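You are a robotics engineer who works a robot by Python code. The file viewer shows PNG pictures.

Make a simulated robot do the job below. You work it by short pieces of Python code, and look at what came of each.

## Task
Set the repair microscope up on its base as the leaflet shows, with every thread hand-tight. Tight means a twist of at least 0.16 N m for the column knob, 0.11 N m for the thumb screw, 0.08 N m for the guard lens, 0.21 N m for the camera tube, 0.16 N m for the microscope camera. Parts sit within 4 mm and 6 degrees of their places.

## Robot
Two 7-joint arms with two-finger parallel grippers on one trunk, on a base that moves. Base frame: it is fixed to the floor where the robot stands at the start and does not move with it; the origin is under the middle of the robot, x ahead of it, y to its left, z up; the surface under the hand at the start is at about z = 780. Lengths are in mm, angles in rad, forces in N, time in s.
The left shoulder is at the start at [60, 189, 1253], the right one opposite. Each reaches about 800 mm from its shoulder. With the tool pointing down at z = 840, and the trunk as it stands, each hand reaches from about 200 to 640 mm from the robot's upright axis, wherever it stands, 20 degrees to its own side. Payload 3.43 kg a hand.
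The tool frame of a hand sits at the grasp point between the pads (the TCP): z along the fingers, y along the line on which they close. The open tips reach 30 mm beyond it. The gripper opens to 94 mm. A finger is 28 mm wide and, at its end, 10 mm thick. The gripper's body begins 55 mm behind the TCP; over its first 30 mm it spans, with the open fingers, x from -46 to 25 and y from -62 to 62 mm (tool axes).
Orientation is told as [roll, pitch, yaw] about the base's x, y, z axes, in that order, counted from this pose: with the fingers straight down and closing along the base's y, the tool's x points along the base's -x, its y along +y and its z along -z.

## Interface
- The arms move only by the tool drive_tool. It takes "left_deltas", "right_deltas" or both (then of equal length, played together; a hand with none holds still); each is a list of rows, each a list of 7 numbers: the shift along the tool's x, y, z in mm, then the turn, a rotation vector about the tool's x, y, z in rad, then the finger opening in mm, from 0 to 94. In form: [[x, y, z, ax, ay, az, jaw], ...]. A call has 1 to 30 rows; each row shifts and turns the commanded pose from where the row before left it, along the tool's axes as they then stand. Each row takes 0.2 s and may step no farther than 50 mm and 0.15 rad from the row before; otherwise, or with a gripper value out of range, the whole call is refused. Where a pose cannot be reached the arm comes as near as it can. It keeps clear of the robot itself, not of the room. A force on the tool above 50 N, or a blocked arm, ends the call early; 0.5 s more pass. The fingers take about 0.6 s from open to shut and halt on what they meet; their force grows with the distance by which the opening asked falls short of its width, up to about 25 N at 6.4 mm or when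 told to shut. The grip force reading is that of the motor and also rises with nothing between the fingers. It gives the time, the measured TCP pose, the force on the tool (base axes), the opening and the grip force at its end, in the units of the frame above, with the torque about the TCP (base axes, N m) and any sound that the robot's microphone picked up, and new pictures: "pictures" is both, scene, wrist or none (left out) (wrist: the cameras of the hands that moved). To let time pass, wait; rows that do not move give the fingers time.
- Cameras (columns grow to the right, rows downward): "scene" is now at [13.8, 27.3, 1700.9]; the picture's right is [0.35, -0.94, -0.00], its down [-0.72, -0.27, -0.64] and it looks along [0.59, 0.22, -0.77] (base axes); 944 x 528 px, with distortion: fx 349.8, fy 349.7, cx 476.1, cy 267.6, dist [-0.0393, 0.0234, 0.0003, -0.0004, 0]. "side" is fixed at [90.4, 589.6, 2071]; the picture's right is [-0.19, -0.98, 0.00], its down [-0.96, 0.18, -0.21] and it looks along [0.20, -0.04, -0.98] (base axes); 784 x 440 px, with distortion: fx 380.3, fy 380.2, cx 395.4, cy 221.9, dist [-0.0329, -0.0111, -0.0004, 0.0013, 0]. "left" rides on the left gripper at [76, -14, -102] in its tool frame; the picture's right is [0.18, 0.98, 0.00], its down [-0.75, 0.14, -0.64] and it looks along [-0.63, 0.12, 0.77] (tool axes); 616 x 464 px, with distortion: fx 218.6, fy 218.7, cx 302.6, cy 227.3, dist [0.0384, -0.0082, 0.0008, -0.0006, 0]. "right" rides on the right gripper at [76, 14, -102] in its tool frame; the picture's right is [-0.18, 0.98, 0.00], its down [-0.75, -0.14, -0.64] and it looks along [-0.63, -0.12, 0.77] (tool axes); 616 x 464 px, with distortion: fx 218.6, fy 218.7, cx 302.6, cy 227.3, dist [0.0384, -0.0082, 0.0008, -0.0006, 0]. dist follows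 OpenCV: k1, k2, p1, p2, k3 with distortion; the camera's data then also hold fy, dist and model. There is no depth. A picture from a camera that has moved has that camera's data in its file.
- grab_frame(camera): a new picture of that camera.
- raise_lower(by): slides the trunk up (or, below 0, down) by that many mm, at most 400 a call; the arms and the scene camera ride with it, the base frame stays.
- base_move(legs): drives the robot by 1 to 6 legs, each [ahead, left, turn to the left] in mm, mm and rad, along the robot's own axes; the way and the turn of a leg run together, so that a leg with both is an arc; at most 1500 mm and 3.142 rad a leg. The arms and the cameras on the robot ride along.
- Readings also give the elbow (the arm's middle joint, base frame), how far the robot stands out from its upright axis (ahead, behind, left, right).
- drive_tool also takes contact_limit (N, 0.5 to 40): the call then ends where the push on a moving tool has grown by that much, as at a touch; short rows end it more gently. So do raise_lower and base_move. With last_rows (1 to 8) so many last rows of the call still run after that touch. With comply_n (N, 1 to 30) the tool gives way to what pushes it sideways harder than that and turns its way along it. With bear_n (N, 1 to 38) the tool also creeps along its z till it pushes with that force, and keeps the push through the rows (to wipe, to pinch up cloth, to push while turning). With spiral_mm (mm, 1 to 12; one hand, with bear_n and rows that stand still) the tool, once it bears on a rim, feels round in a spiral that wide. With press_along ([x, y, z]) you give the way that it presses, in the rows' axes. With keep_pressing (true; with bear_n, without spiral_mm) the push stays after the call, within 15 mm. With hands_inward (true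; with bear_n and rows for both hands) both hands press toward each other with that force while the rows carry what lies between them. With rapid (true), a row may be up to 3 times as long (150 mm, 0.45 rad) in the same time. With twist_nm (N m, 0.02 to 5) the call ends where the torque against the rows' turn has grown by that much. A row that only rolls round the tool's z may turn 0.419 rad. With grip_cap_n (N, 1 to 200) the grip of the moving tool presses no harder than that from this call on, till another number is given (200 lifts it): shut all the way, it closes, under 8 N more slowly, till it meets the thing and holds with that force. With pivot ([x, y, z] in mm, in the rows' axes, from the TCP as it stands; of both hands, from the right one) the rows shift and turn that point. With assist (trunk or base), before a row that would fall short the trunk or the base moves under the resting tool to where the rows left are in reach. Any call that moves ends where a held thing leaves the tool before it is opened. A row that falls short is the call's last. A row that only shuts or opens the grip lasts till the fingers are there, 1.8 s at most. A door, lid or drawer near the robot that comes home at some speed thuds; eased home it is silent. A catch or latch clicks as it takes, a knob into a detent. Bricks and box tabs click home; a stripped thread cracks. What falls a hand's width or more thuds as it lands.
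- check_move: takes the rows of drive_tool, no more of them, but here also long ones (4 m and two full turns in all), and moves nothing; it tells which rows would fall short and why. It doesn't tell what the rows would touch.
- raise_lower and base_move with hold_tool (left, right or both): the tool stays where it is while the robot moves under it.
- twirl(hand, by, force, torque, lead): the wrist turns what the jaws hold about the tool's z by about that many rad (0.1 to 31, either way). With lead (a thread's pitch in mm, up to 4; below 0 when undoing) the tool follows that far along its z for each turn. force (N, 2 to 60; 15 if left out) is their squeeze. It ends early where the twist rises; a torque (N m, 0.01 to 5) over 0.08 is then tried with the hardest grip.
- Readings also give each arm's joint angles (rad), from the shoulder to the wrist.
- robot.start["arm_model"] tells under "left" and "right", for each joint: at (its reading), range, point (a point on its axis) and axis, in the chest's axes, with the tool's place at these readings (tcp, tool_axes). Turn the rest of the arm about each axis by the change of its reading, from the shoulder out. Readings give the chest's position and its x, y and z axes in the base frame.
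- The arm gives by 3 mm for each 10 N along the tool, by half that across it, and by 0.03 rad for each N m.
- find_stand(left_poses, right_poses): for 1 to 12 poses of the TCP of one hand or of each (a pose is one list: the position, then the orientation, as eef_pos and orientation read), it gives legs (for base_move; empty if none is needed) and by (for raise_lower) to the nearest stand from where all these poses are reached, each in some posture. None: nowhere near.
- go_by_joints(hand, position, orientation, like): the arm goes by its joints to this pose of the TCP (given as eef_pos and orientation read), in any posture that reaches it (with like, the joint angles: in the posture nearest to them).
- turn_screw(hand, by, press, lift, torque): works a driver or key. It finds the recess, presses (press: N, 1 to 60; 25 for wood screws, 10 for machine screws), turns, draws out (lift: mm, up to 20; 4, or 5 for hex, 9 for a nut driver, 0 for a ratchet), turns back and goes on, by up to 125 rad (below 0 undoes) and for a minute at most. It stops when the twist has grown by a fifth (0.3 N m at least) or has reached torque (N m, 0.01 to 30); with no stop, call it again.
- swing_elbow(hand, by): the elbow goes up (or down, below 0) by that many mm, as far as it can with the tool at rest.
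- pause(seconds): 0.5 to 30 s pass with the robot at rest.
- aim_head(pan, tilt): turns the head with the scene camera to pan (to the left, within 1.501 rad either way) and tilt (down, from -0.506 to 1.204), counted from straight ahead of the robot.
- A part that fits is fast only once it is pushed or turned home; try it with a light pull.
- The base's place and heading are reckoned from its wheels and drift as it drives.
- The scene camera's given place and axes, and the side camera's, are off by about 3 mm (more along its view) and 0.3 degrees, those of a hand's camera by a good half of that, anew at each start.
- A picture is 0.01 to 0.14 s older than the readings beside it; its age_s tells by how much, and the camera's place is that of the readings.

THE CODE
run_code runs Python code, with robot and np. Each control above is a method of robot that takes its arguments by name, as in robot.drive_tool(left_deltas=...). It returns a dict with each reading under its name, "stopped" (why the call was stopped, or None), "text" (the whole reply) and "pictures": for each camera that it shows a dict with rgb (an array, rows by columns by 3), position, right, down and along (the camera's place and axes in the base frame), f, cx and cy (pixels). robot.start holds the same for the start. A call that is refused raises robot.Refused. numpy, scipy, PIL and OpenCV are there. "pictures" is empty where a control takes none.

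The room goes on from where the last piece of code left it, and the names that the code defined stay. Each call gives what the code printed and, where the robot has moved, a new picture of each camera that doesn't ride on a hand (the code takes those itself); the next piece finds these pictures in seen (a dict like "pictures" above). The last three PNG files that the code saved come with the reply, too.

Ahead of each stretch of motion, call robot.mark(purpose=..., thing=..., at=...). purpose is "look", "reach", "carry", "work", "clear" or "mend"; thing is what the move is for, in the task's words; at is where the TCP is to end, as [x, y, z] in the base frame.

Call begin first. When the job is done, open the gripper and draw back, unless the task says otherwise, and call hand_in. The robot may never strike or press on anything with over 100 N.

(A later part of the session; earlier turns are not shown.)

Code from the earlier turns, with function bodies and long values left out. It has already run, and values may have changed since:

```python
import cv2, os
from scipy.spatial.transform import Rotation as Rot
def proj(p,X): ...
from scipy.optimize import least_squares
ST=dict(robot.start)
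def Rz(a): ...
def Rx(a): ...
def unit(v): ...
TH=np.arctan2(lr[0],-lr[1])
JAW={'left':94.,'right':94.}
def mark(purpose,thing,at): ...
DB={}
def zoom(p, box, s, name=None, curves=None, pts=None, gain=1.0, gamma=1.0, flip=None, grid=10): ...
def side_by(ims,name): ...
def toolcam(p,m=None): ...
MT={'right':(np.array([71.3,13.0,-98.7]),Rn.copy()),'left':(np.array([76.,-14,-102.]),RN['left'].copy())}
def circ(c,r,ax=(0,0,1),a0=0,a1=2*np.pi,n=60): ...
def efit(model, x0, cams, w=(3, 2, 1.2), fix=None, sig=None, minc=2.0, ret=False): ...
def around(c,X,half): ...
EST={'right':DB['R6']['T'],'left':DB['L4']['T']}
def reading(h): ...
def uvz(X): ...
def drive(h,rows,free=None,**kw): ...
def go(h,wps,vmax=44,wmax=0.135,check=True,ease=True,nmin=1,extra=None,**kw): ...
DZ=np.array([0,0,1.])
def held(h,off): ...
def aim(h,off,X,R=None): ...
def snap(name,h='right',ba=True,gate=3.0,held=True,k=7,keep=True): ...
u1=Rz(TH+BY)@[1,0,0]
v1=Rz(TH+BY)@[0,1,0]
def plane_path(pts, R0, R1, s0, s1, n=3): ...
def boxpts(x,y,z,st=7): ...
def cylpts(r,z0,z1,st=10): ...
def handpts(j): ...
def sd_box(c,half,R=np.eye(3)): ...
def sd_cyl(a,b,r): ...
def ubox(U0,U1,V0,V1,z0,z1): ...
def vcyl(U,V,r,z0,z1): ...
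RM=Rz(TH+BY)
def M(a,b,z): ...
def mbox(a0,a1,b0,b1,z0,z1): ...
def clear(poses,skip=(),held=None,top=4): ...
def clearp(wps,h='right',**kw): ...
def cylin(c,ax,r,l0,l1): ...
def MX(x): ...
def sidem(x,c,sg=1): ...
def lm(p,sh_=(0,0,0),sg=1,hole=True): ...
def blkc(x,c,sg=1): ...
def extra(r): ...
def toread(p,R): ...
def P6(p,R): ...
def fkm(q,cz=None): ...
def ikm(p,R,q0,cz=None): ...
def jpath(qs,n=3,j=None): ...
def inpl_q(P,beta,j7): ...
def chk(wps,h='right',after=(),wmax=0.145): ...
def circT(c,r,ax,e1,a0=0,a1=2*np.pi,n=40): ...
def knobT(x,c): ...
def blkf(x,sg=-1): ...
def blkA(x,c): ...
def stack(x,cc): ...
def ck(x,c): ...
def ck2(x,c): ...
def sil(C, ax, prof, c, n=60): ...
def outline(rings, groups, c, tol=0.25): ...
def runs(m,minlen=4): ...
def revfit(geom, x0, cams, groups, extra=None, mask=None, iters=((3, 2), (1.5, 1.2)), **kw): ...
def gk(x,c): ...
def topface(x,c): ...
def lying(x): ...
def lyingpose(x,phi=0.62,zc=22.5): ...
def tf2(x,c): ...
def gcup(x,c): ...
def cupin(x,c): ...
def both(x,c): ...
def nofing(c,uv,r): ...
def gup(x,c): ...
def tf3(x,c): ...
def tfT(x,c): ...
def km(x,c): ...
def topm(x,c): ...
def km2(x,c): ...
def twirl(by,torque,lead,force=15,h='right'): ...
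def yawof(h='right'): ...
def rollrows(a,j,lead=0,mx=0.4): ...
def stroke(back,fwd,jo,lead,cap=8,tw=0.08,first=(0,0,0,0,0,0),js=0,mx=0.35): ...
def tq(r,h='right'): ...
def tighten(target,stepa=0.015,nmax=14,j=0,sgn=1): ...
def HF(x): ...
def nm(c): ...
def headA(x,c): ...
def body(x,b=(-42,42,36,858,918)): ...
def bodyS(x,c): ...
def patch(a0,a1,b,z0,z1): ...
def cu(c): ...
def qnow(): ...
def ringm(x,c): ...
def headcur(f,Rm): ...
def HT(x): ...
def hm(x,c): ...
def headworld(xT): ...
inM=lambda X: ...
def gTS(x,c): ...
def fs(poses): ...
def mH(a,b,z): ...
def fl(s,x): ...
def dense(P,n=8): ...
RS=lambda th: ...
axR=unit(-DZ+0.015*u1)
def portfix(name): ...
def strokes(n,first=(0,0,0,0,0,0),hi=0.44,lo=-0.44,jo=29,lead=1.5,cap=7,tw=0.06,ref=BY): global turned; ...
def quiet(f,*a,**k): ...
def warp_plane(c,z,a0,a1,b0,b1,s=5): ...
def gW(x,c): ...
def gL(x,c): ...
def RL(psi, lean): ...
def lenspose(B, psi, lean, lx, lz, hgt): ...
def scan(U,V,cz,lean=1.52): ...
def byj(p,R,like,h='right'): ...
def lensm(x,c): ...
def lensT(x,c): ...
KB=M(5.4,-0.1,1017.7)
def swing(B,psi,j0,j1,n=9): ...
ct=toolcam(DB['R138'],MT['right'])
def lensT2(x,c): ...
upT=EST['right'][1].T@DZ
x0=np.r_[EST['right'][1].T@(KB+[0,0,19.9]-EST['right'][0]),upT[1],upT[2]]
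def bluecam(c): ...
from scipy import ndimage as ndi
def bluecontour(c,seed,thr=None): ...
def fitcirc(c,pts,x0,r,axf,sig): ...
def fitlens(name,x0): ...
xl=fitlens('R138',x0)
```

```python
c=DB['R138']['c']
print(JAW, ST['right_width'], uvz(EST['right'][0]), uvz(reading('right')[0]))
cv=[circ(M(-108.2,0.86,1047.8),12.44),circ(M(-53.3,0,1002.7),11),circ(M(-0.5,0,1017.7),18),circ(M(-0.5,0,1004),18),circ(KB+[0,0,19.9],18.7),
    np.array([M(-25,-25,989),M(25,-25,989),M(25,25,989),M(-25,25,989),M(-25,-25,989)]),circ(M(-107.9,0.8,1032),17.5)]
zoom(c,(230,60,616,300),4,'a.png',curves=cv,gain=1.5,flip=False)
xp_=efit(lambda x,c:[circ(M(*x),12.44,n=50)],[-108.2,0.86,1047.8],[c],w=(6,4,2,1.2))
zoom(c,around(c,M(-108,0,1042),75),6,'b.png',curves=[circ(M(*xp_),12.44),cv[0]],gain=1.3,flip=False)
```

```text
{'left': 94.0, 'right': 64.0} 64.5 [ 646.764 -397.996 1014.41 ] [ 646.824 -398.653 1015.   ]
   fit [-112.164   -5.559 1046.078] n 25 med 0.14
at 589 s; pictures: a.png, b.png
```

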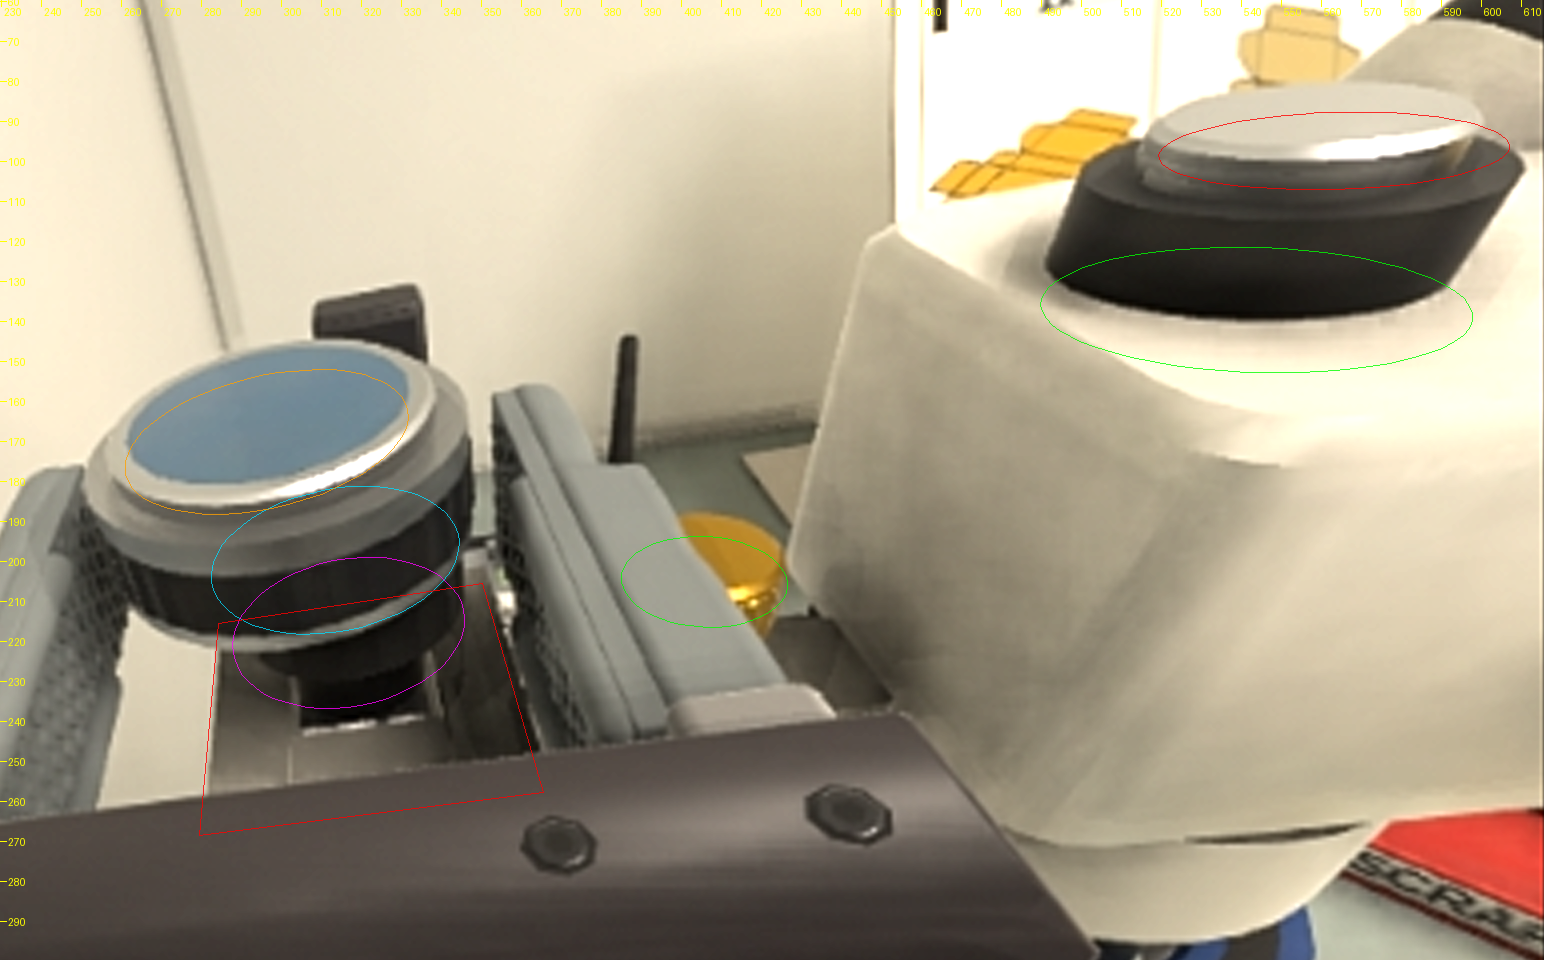

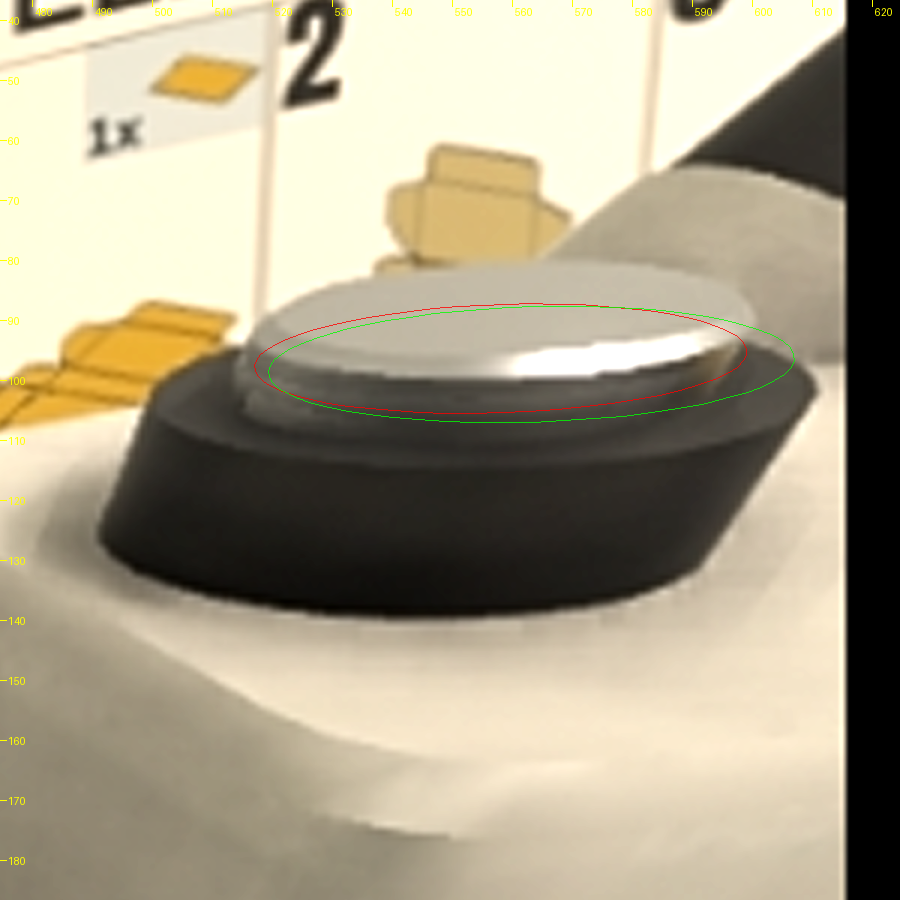

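```python
r=drive('right',[[1.0,0.5,2.5,0,0,0,64],[0,0,0,0,0,0,64],[0,0,0,0,0,0,0]],grip_cap_n=200)
if not r['stopped'] and 49<ST['right_width']<58:
    mark('carry','guard lens',lenspose(M(-114.4,0.5,881),-1.25,1.54,14,10,9)[0])
    p0,R0=EST['right']; r=go('right',[(p0+[0,0,12],R0,0)],vmax=8)
c=snap('R139',ba=False)
xl=fitlens('R139',np.array([24.6,0,9.6,0,-0.04])); print(EST['right'][1].T@DZ)
```

```text
right t 590.5 uvz [ 646.8 -399.7 1016.1] ori [-0.055  1.54   1.586] F [ 1.8 -0.7  0.4] T [-0.03 -0.02  0.  ] w 53.8 g 25.3 q [ 0.16  1.05  0.56  0.97  1.41 -1.43  2.59] chest 1193.7 
   >> stops so far: 3, the hardest at 74 N
   read-pred [0.3 0.8 0.8] [1. 2. 1.]
right t 591.5 uvz [ 645.6 -400.2 1028.4] ori [-0.029  1.539  1.61 ] F [ 0.4 -0.2 -0.2] T [ 0.04 -0.   -0.01] w 53.8 g 24.7 q [ 0.16  1.01  0.56  1.    1.41 -1.43  2.58] chest 1193.7 
   >> stops so far: 3, the hardest at 74 N
   read-pred [-1.   0.1  0.9] [ 1.  3. -1.]
   est [ 646.28 -400.31 1027.74] [-0.09  1.54  1.55]
[24.172  0.137 10.338 -0.005 -0.025] 0.15960323898819107
   fit [24.564  0.052  9.835  0.    -0.042] n 96 med 0.13
[ 1.    -0.003 -0.031]
at 591 s; pictures: scene, side, a.png
```

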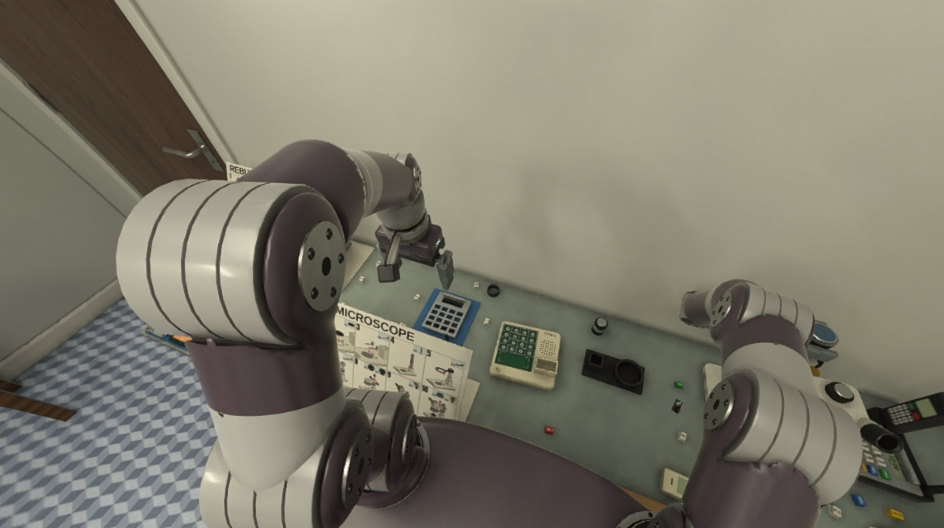

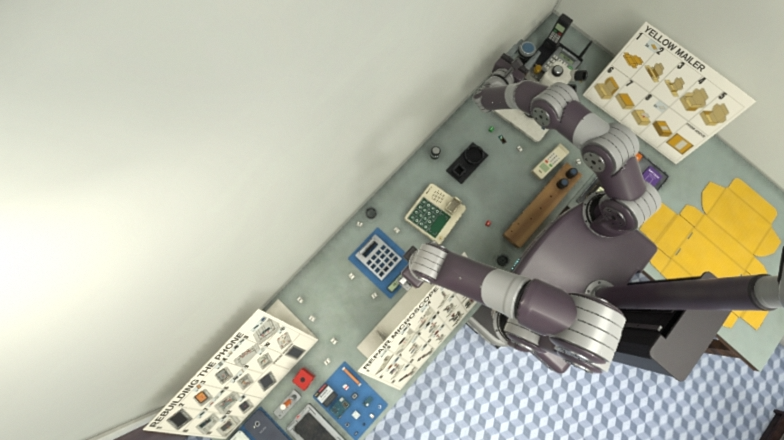

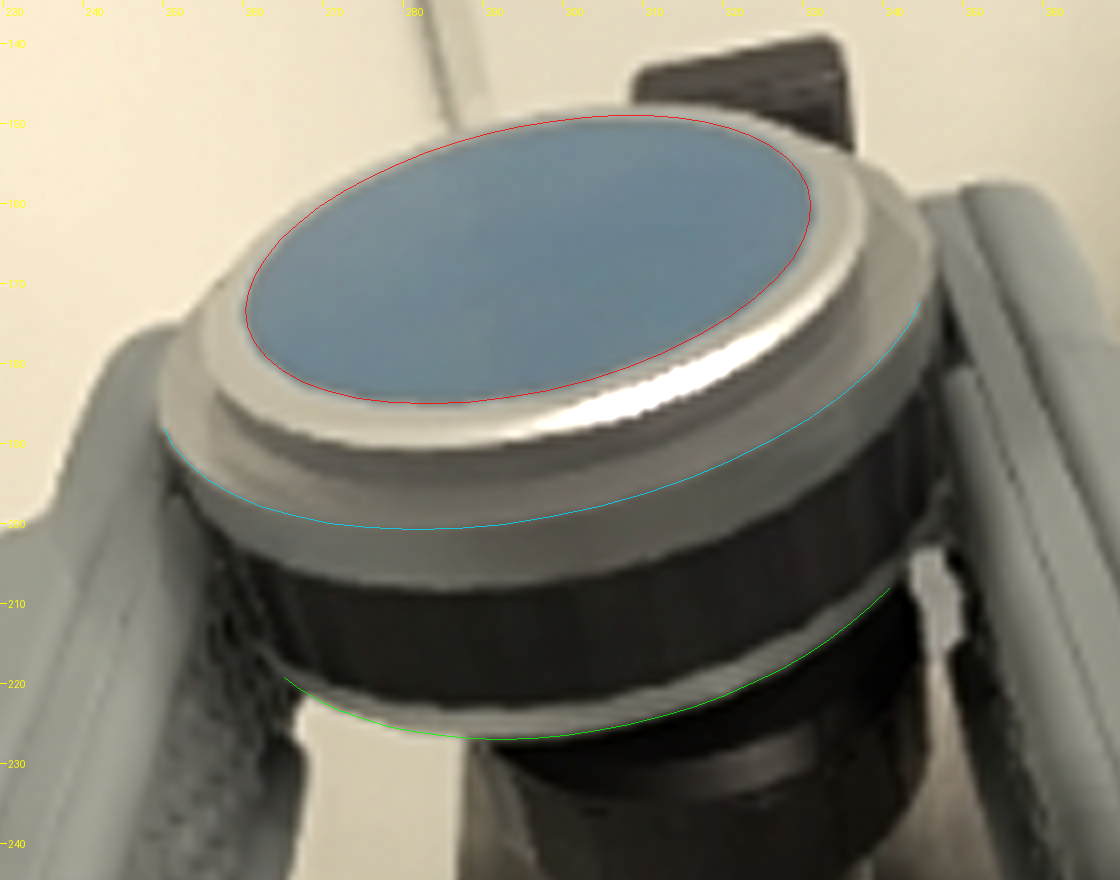

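```python
offG=np.array([24.4,0.08,10.0]); axL=unit([1,0,-0.035])
heldL=cylin(offG-19.9*axL,axL,26,0,20)
upO=-axR   # objective's axis, upward
def RO(psi):  # level hand whose lens axis lies along the objective's axis
    R=RL(psi,np.pi/2); a=R@axL; v=np.cross(a,upO); return Rot.from_rotvec(v).as_matrix()@R
def lp(X,psi): return aim('right',offG,X,RO(psi))
hd=lambda psi:Rz(TH+psi)@np.array([1.,0,0])
AX=M(-114,0.4,884)
p0,R0=EST['right']
wps=[(p0+v1*85+[0,0,2],R0,54),(*lp(M(-45,112,960),-1.42),54),(*lp(AX-hd(-1.3)*100+[0,0,4],-1.3),54),(*lp(AX-hd(-1.3)*88,-1.3),54)]
JAW['right']=54; clearp(wps,held=heldL); JAW['right']=0
wps=[(w[0],w[1],0) for w in wps]
ok=chk(wps,after=[lp(AX,-1.3),lp(AX+[0,0,18],-1.27)]+[lp(AX+[0,0,18],p) for p in(-1.4,-1.55,-1.7,-1.85,-2.0,-2.1)])
if ok:
    r=go('right',wps,vmax=36)
    c=snap('R140',gate=6,k=9); zoom(c,(0,0,616,300),2.5,'a.png',flip=False,curves=[circ(M(-115,0,897),50),circ(M(-115,0,922),46),circ(M(-115,0,948),38),circ(M(-115,0,935),27.5)],gain=1.2)
```

```text
clear: [(('fingers', 'cknob'), 3.8, 0), (('fingers', 'thumb'), 12.2, 0), (('held', 'cknob'), 12.4, 0), (('held', 'brring'), 17.2, 8)]
  rows 9 k 1 every row is in reach
right t 594.1 uvz [ 498.9 -320.6  861.1] ori [-0.418  1.532  1.43 ] F [ 0.4  0.7 -0.4] T [ 0.01 -0.01  0.02] w 53.8 g 24.7 q [-0.    1.    1.48  0.51  1.32 -1.5   3.02] chest 1192.0 
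   >> stops so far: 3, the hardest at 74 N
   read-pred [-3.  -0.7  1.2] [ 4. -0.  6.]
R140 {'R21': 0, 'R26': 0, 'R24': 0, 'R57': 0, 'R10': 0, 'R15': 0, 'R11': 1, 'R29': 0, 'R13': 1}
BA 57 pics 3447 pts med px 0.17 mount [ 71.834  12.943 -98.87 ] [ 0.211 -2.18  -2.575] drift {6: array([ 7.446,  3.448, 10.006])}
   R140 inl 0 true-read [ 0.  0. -0.  0. -0.  0.]
   est [ 498.91 -320.95  860.99] [-0.407  1.531  1.44 ]
at 594 s; pictures: scene, side, a.png
```

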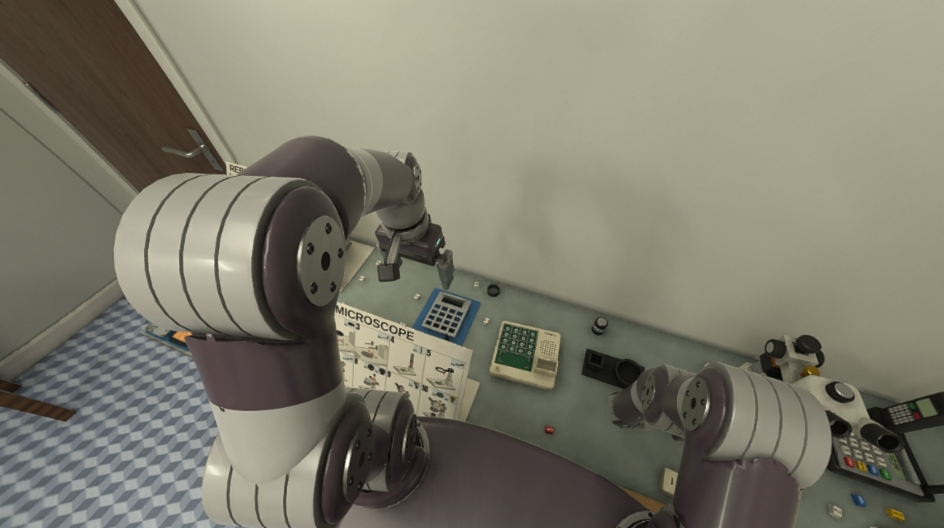

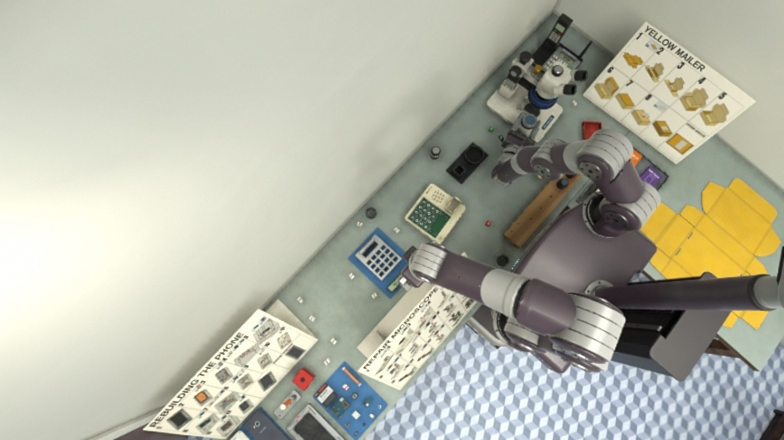

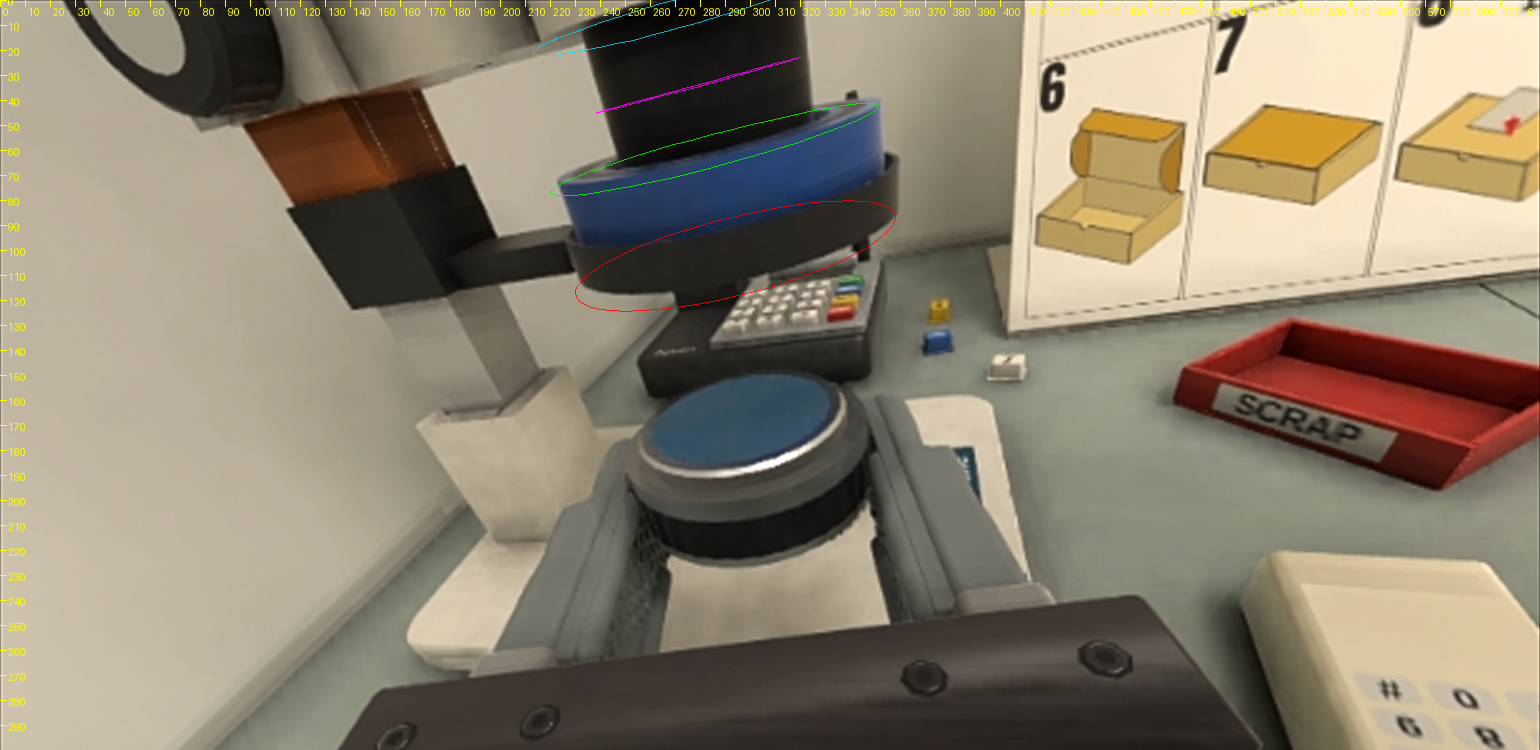

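```python
def cylsil(C,ax,r,l0,l1,c,n=12):
    # the two outline lines of a cylinder seen from camera c
    d=c['position']-C; d=d-ax*np.dot(d,ax); D=np.linalg.norm(d); e=d/D; f=np.cross(ax,e); a=np.arccos(r/D)
    return [np.linspace(C+ax*l0+r*(np.cos(a)*e+s*np.sin(a)*f),C+ax*l1+r*(np.cos(a)*e+s*np.sin(a)*f),n) for s in(1,-1)]
def front(C,ax,r,c,half=1.1,n=30):
    d=c['position']-C; return circT(C,r,ax,unit(d-ax*np.dot(d,ax)),-half,half,n)
def objm(x,c):
    # x: objective axis (a,b) at z 935, tilt a,b ; light centre a,b ; light top z ; bracket underside z ; bracket centre a,b; objective radius
    ax=unit(upO+x[2]*u1+x[3]*v1)
    return cylsil(M(x[0],x[1],935),ax,x[10],-7,13,c)+cylsil(M(x[4],x[5],x[6]),ax,46,-10,-2,c,8)+[front(M(x[4],x[5],x[6]),ax,46,c,1.2),front(M(x[8],x[9],x[7]),ax,50,c,1.0),front(M(x[8],x[9],x[7]+12),ax,50,c,1.0)]+cylsil(M(x[8],x[9],x[7]),ax,50,2,10,c,6)
c=DB['R140']['c']
xo0=np.array([-115.5,-2,0,0,-116,-2,924.5,900,-116,-2,27.5])
zoom(c,(200,0,380,140),8,'b.png',flip=False,curves=objm(xo0,c),gain=1.6,gamma=.8)
xo=efit(objm,xo0,[c],w=(4,3,2,1.2),fix=[10],sig=[4,4,.01,.01,4,4,3,3,4,4,1])
zoom(c,(200,0,380,140),8,'a.png',flip=False,curves=objm(xo,c),gain=1.6,gamma=.8)
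```

```text
fit [-116.592   -1.405   -0.01     0.02  -115.292   -5.334  925.581  899.607 -115.369   -5.118   27.5  ] n 131 med 0.16
at 594 s; pictures: b.png, a.png
```

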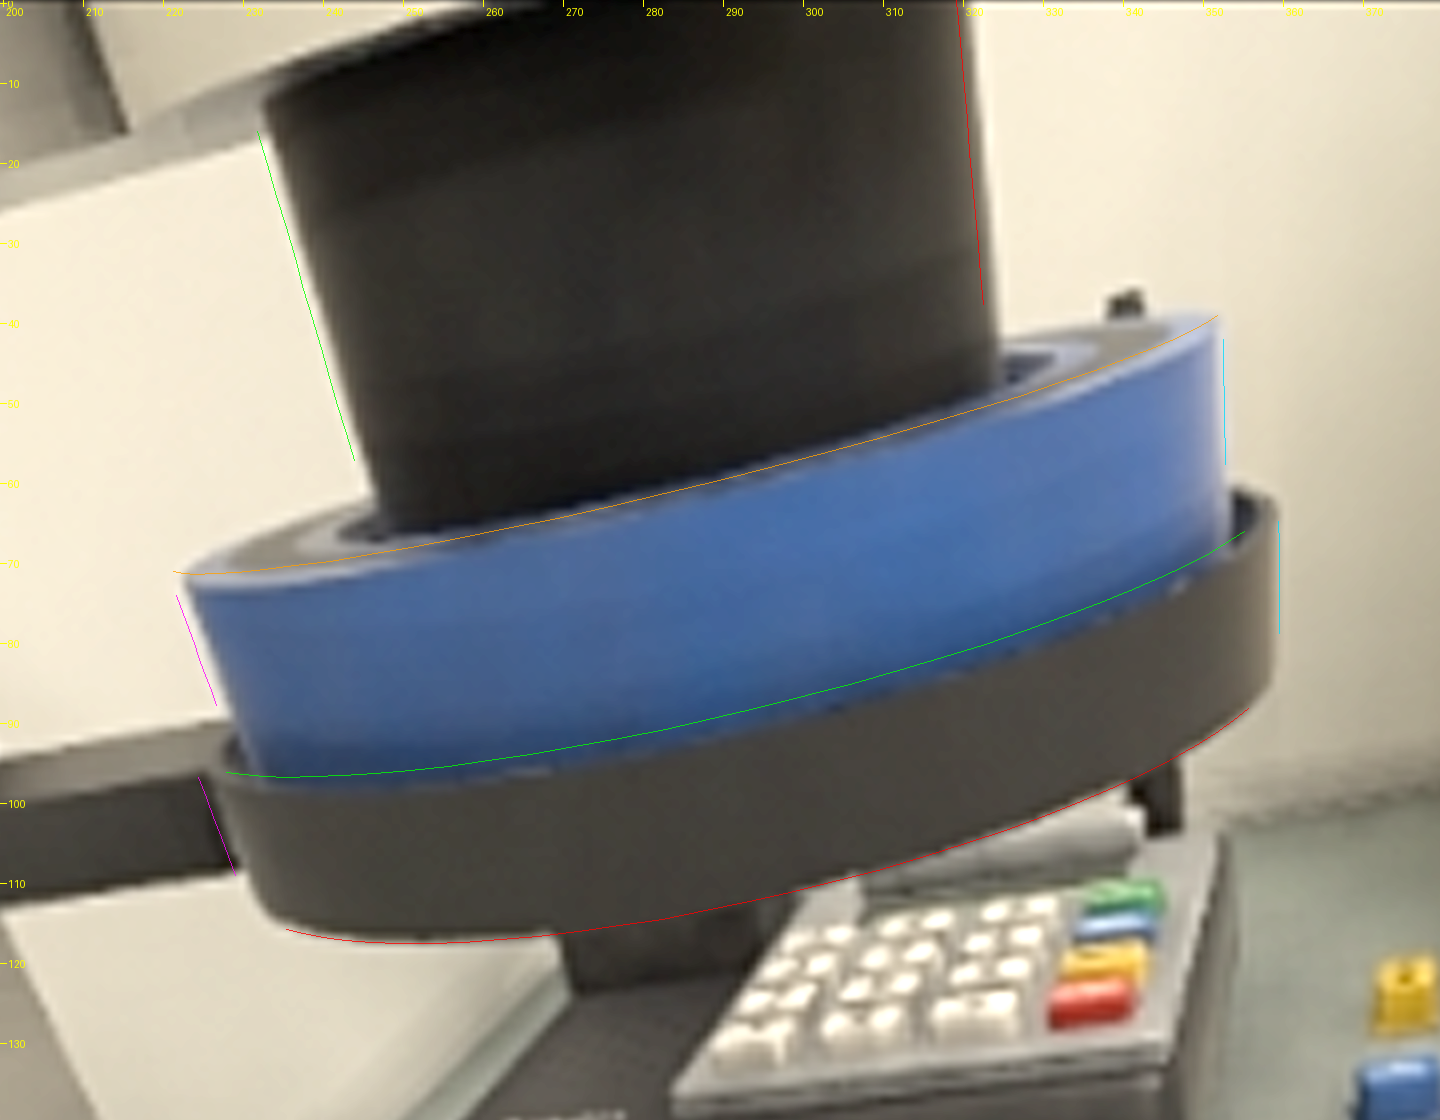

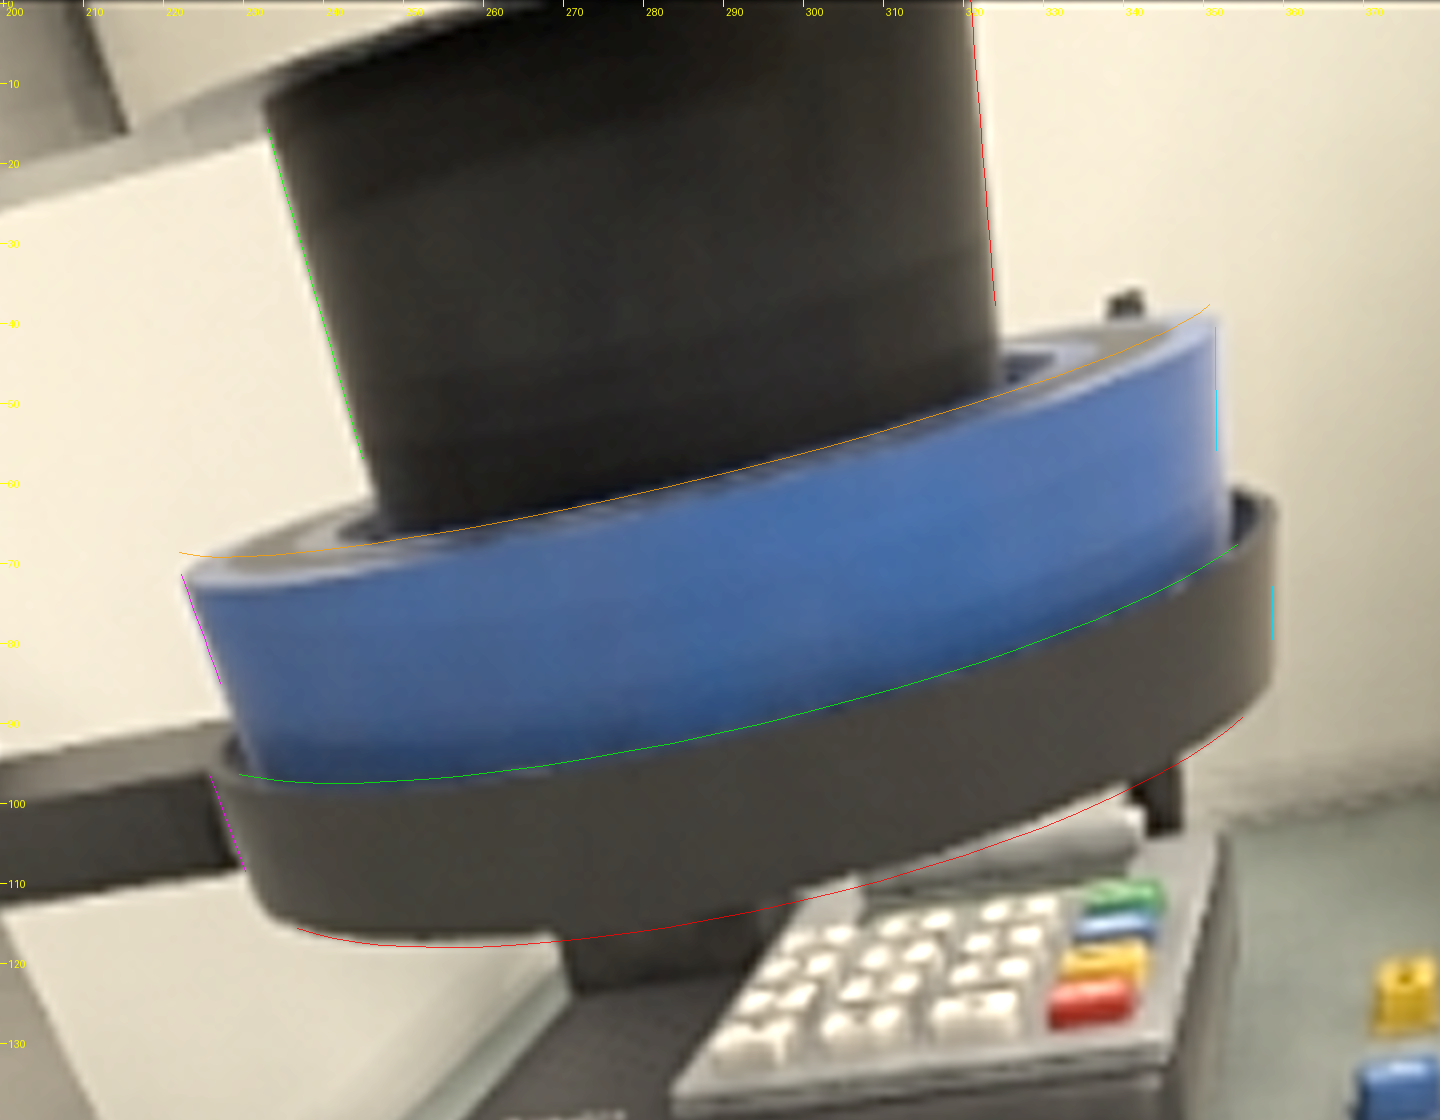

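```python
AX=M(-115.5,-3.5,889)
wps=[(*lp(AX-hd(-1.3)*45-[0,0,3],-1.3),0),(*lp(AX,-1.3),0)]
r=go('right',wps,vmax=25)
c=snap('R141',ba=False); c=DB['R141']['c']
def objm2(x,c):
    ax=unit(upO+x[2]*u1+x[3]*v1)
    return cylsil(M(x[0],x[1],935),ax,x[10],-7,6,c)+cylsil(M(x[4],x[5],x[6]),ax,46,-10,-2,c,8)+[front(M(x[8],x[9],x[7]),ax,50,c,0.9),front(M(x[8],x[9],x[7]+11),ax,50,c,0.9)]+cylsil(M(x[8],x[9],x[7]),ax,50,2,9,c,6)
xo1=np.array([-116.6,-4.5,0,0,-115.3,-5.2,924.5,900.5,-115.3,-5.1,28])
zoom(c,(130,0,460,250),4.5,'a.png',flip=False,curves=objm2(xo1,c),gain=1.6,gamma=.8)
```

```text
right t 595.6 uvz [ 524.8 -408.1  866.1] ori [-0.31   1.535  1.532] F [ 0.1  0.2 -0.8] T [ 0.01 -0.01  0.02] w 53.8 g 25.0 q [ 0.28  1.06  1.38  0.46  1.06 -1.41  2.94] chest 1192.0 
   >> stops so far: 3, the hardest at 74 N
   read-pred [0.5 0.6 1.2] [ 1.  4. -0.]
   est [ 524.52 -408.43  865.52] [-0.37   1.535  1.472]
at 596 s; pictures: scene, side, a.png
```

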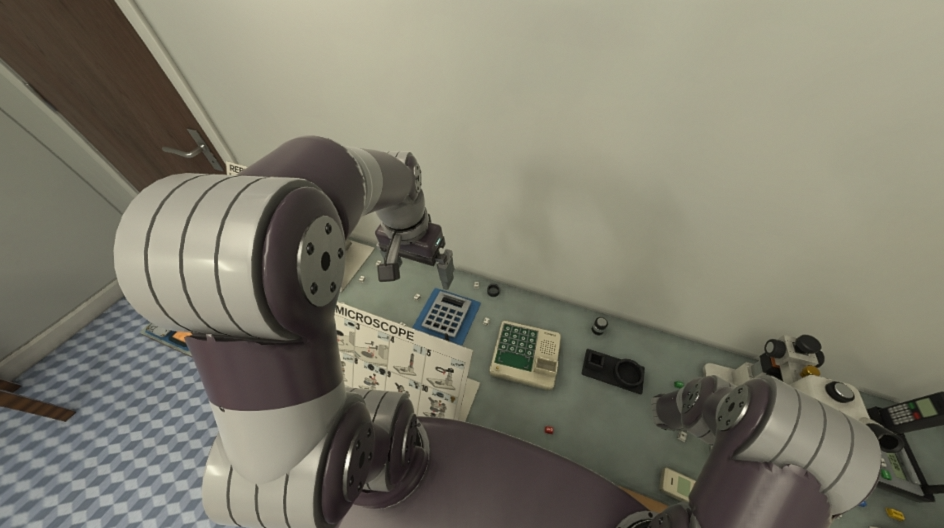

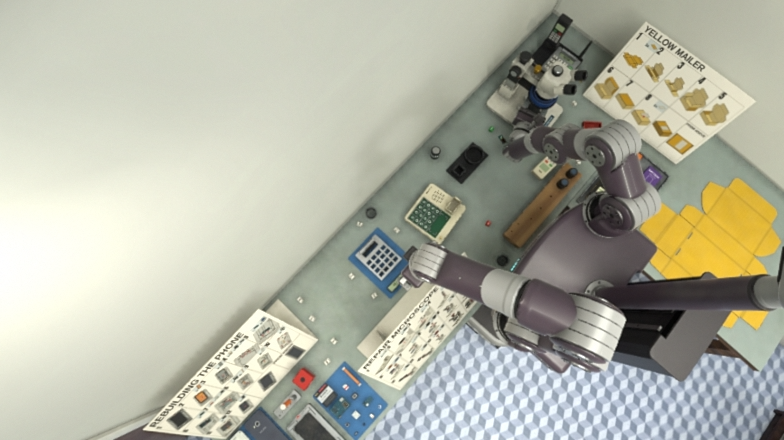

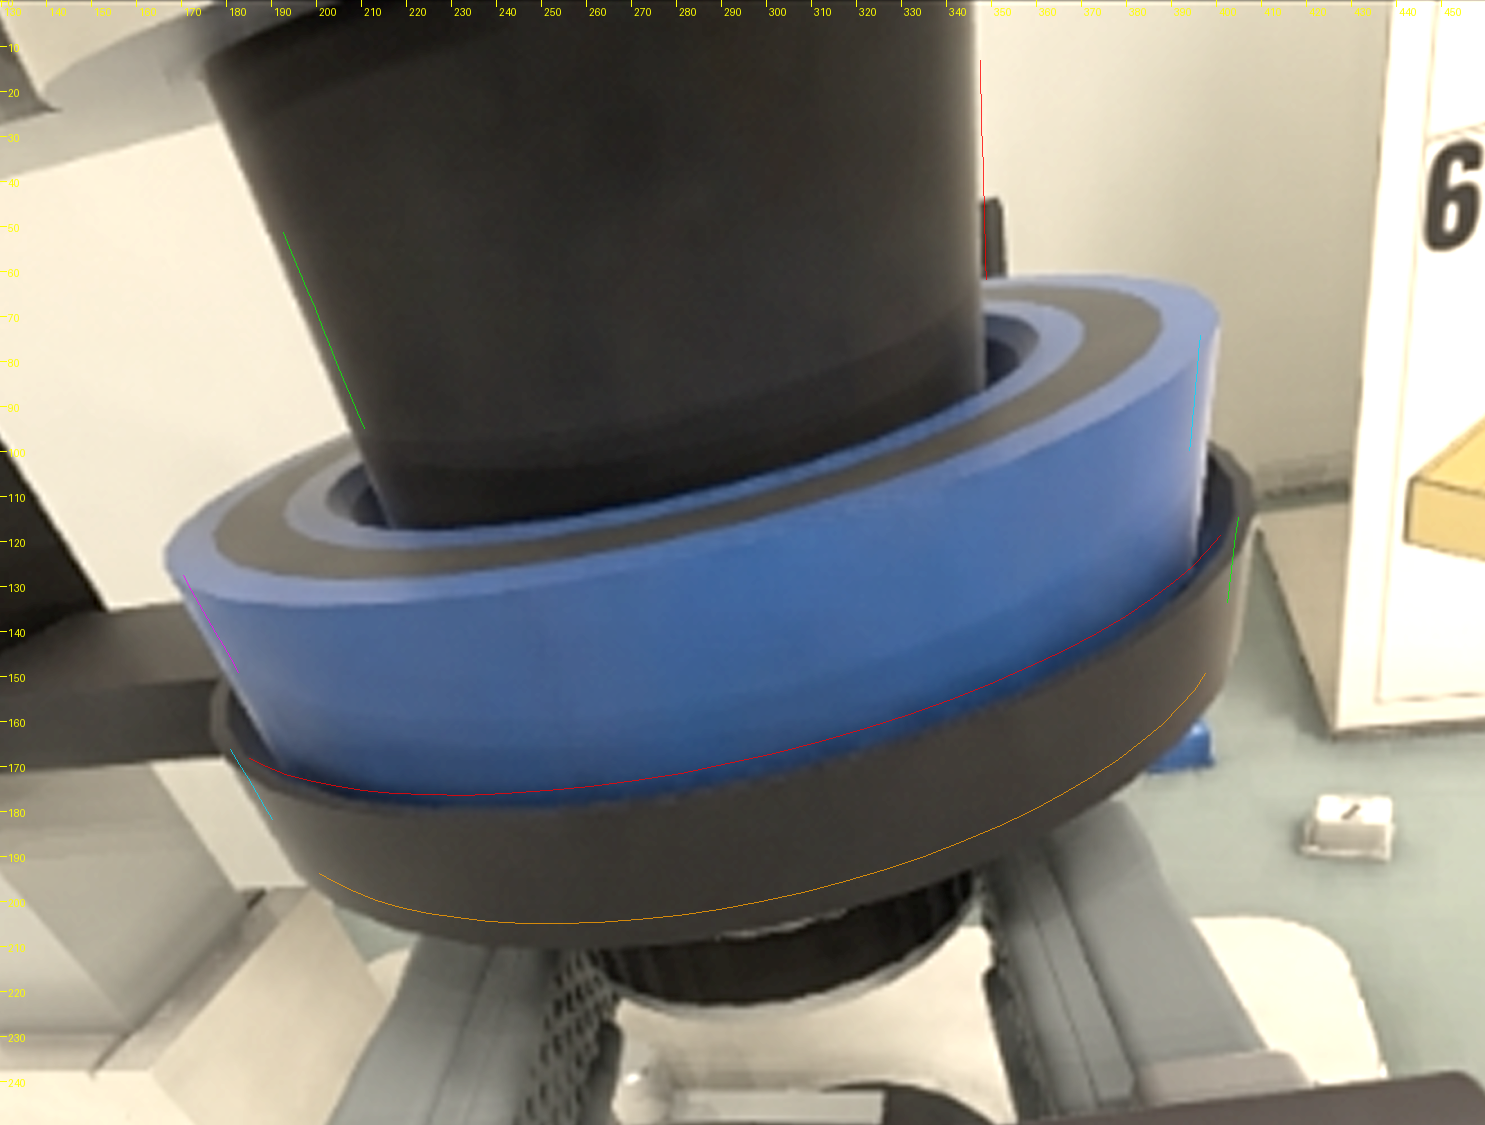

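```python
ims=[zoom(toolcam(DB[n],MT['right']),(230,170,370,260),4.5,flip=False,curves=lensT2(xl,None)[1:2],gain=1.6,gamma=.8) for n in('R139','R140','R141')]; side_by(ims,'a.png')
s=seen['scene']; d=seen['side']
side_by([zoom(s,around(s,M(-115,0,890),40),9,gain=1.4),zoom(d,around(d,M(-115,0,890),30),12,gain=1.4)],'b.png')
```

```text
at 596 s; pictures: a.png, b.png
```

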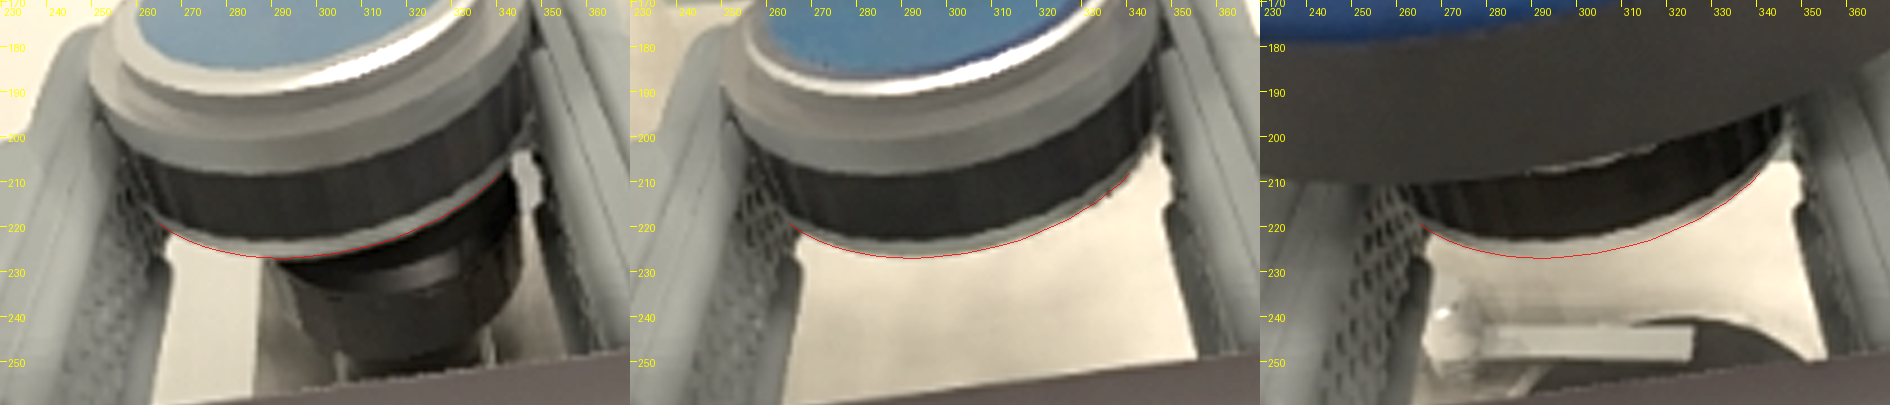

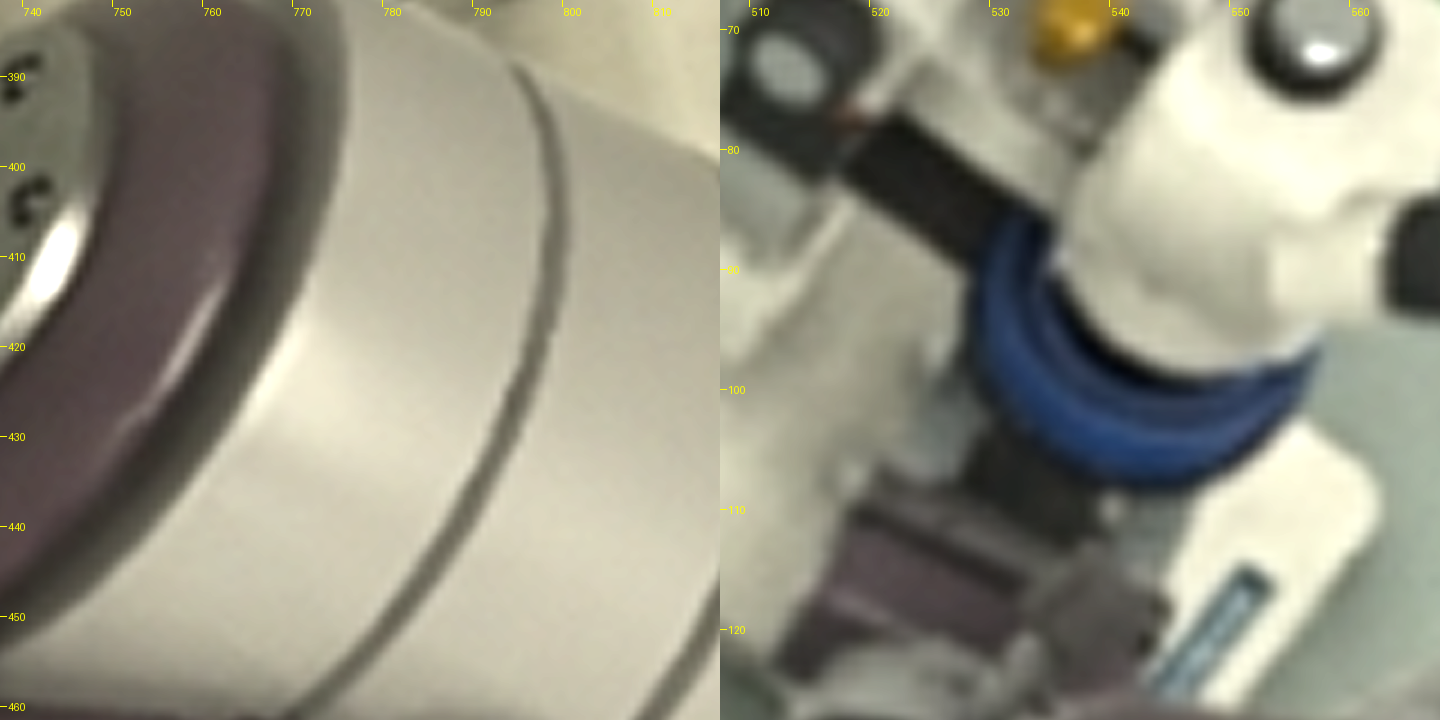

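```python
c=DB['R141']['c']; c0=DB['R140']['c']
def objm3(x,cc):
    ax=unit(upO+x[2]*u1+x[3]*v1); d=np.zeros(3) if cc is c else RM@x[14:17]
    Co=M(x[0],x[1],935)+d; Cl=M(x[4],x[5],x[6])+d; Cb=M(x[8],x[9],x[7])+d
    return cylsil(Co,ax,x[10],-7,10,cc,16)[::1]+cylsil(Cl,ax,x[11],-10,-2,cc,8)+[front(Cb,ax,x[12],cc,0.9),front(Cb+ax*x[13],ax,x[12],cc,0.9)]+cylsil(Cb,ax,x[12],2,9,cc,6)+([front(Cl,ax,x[11],cc,1.0)] if cc is c else [])
x0=np.array([-116.6,-4.0,0,0,-115.6,-3.5,923.5,899.5,-115.6,-3.5,27.6,46,50,11,0,0,0])
sg=[4,4,.01,.01,4,4,3,3,4,4,.4,.2,.3,1,1,1,1]
xo=efit(objm3,x0,[c,c0],w=(6,4,3,2,1.2),sig=sg)
zoom(c,(130,0,460,250),4.5,'a.png',flip=False,curves=objm3(xo,c),gain=1.6,gamma=.8)
for ro in(27.5,27.75,28):
    x1=xo.copy(); x1[10]=ro; efit(lambda x,cc:objm3(x,cc)[:2],x1,[c],w=(2,1.2),fix=list(range(2,17)))
print(inM(held('right',offG)))
```

```text
fit [-116.126   -3.503    0.002   -0.003 -116.265   -2.687  924.798  899.837 -116.441   -2.679   28.146   46.011   49.88    11.53     0.885   -2.552   -0.916] n 254 med 0.14
   fit [-116.229   -2.148    0.002   -0.003 -116.265   -2.687  924.798  899.837 -116.441   -2.679   27.5     46.011   49.88    11.53     0.885   -2.552   -0.916] n 18 med 0.06
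   fit [-116.475   -2.239    0.002   -0.003 -116.265   -2.687  924.798  899.837 -116.441   -2.679   27.75    46.011   49.88    11.53     0.885   -2.552   -0.916] n 26 med 0.07
   fit [-116.243   -3.048    0.002   -0.003 -116.265   -2.687  924.798  899.837 -116.441   -2.679   28.      46.011   49.88    11.53     0.885   -2.552   -0.916] n 30 med 0.09
[-115.193   -3.213  889.571]
at 596 s; pictures: a.png
```

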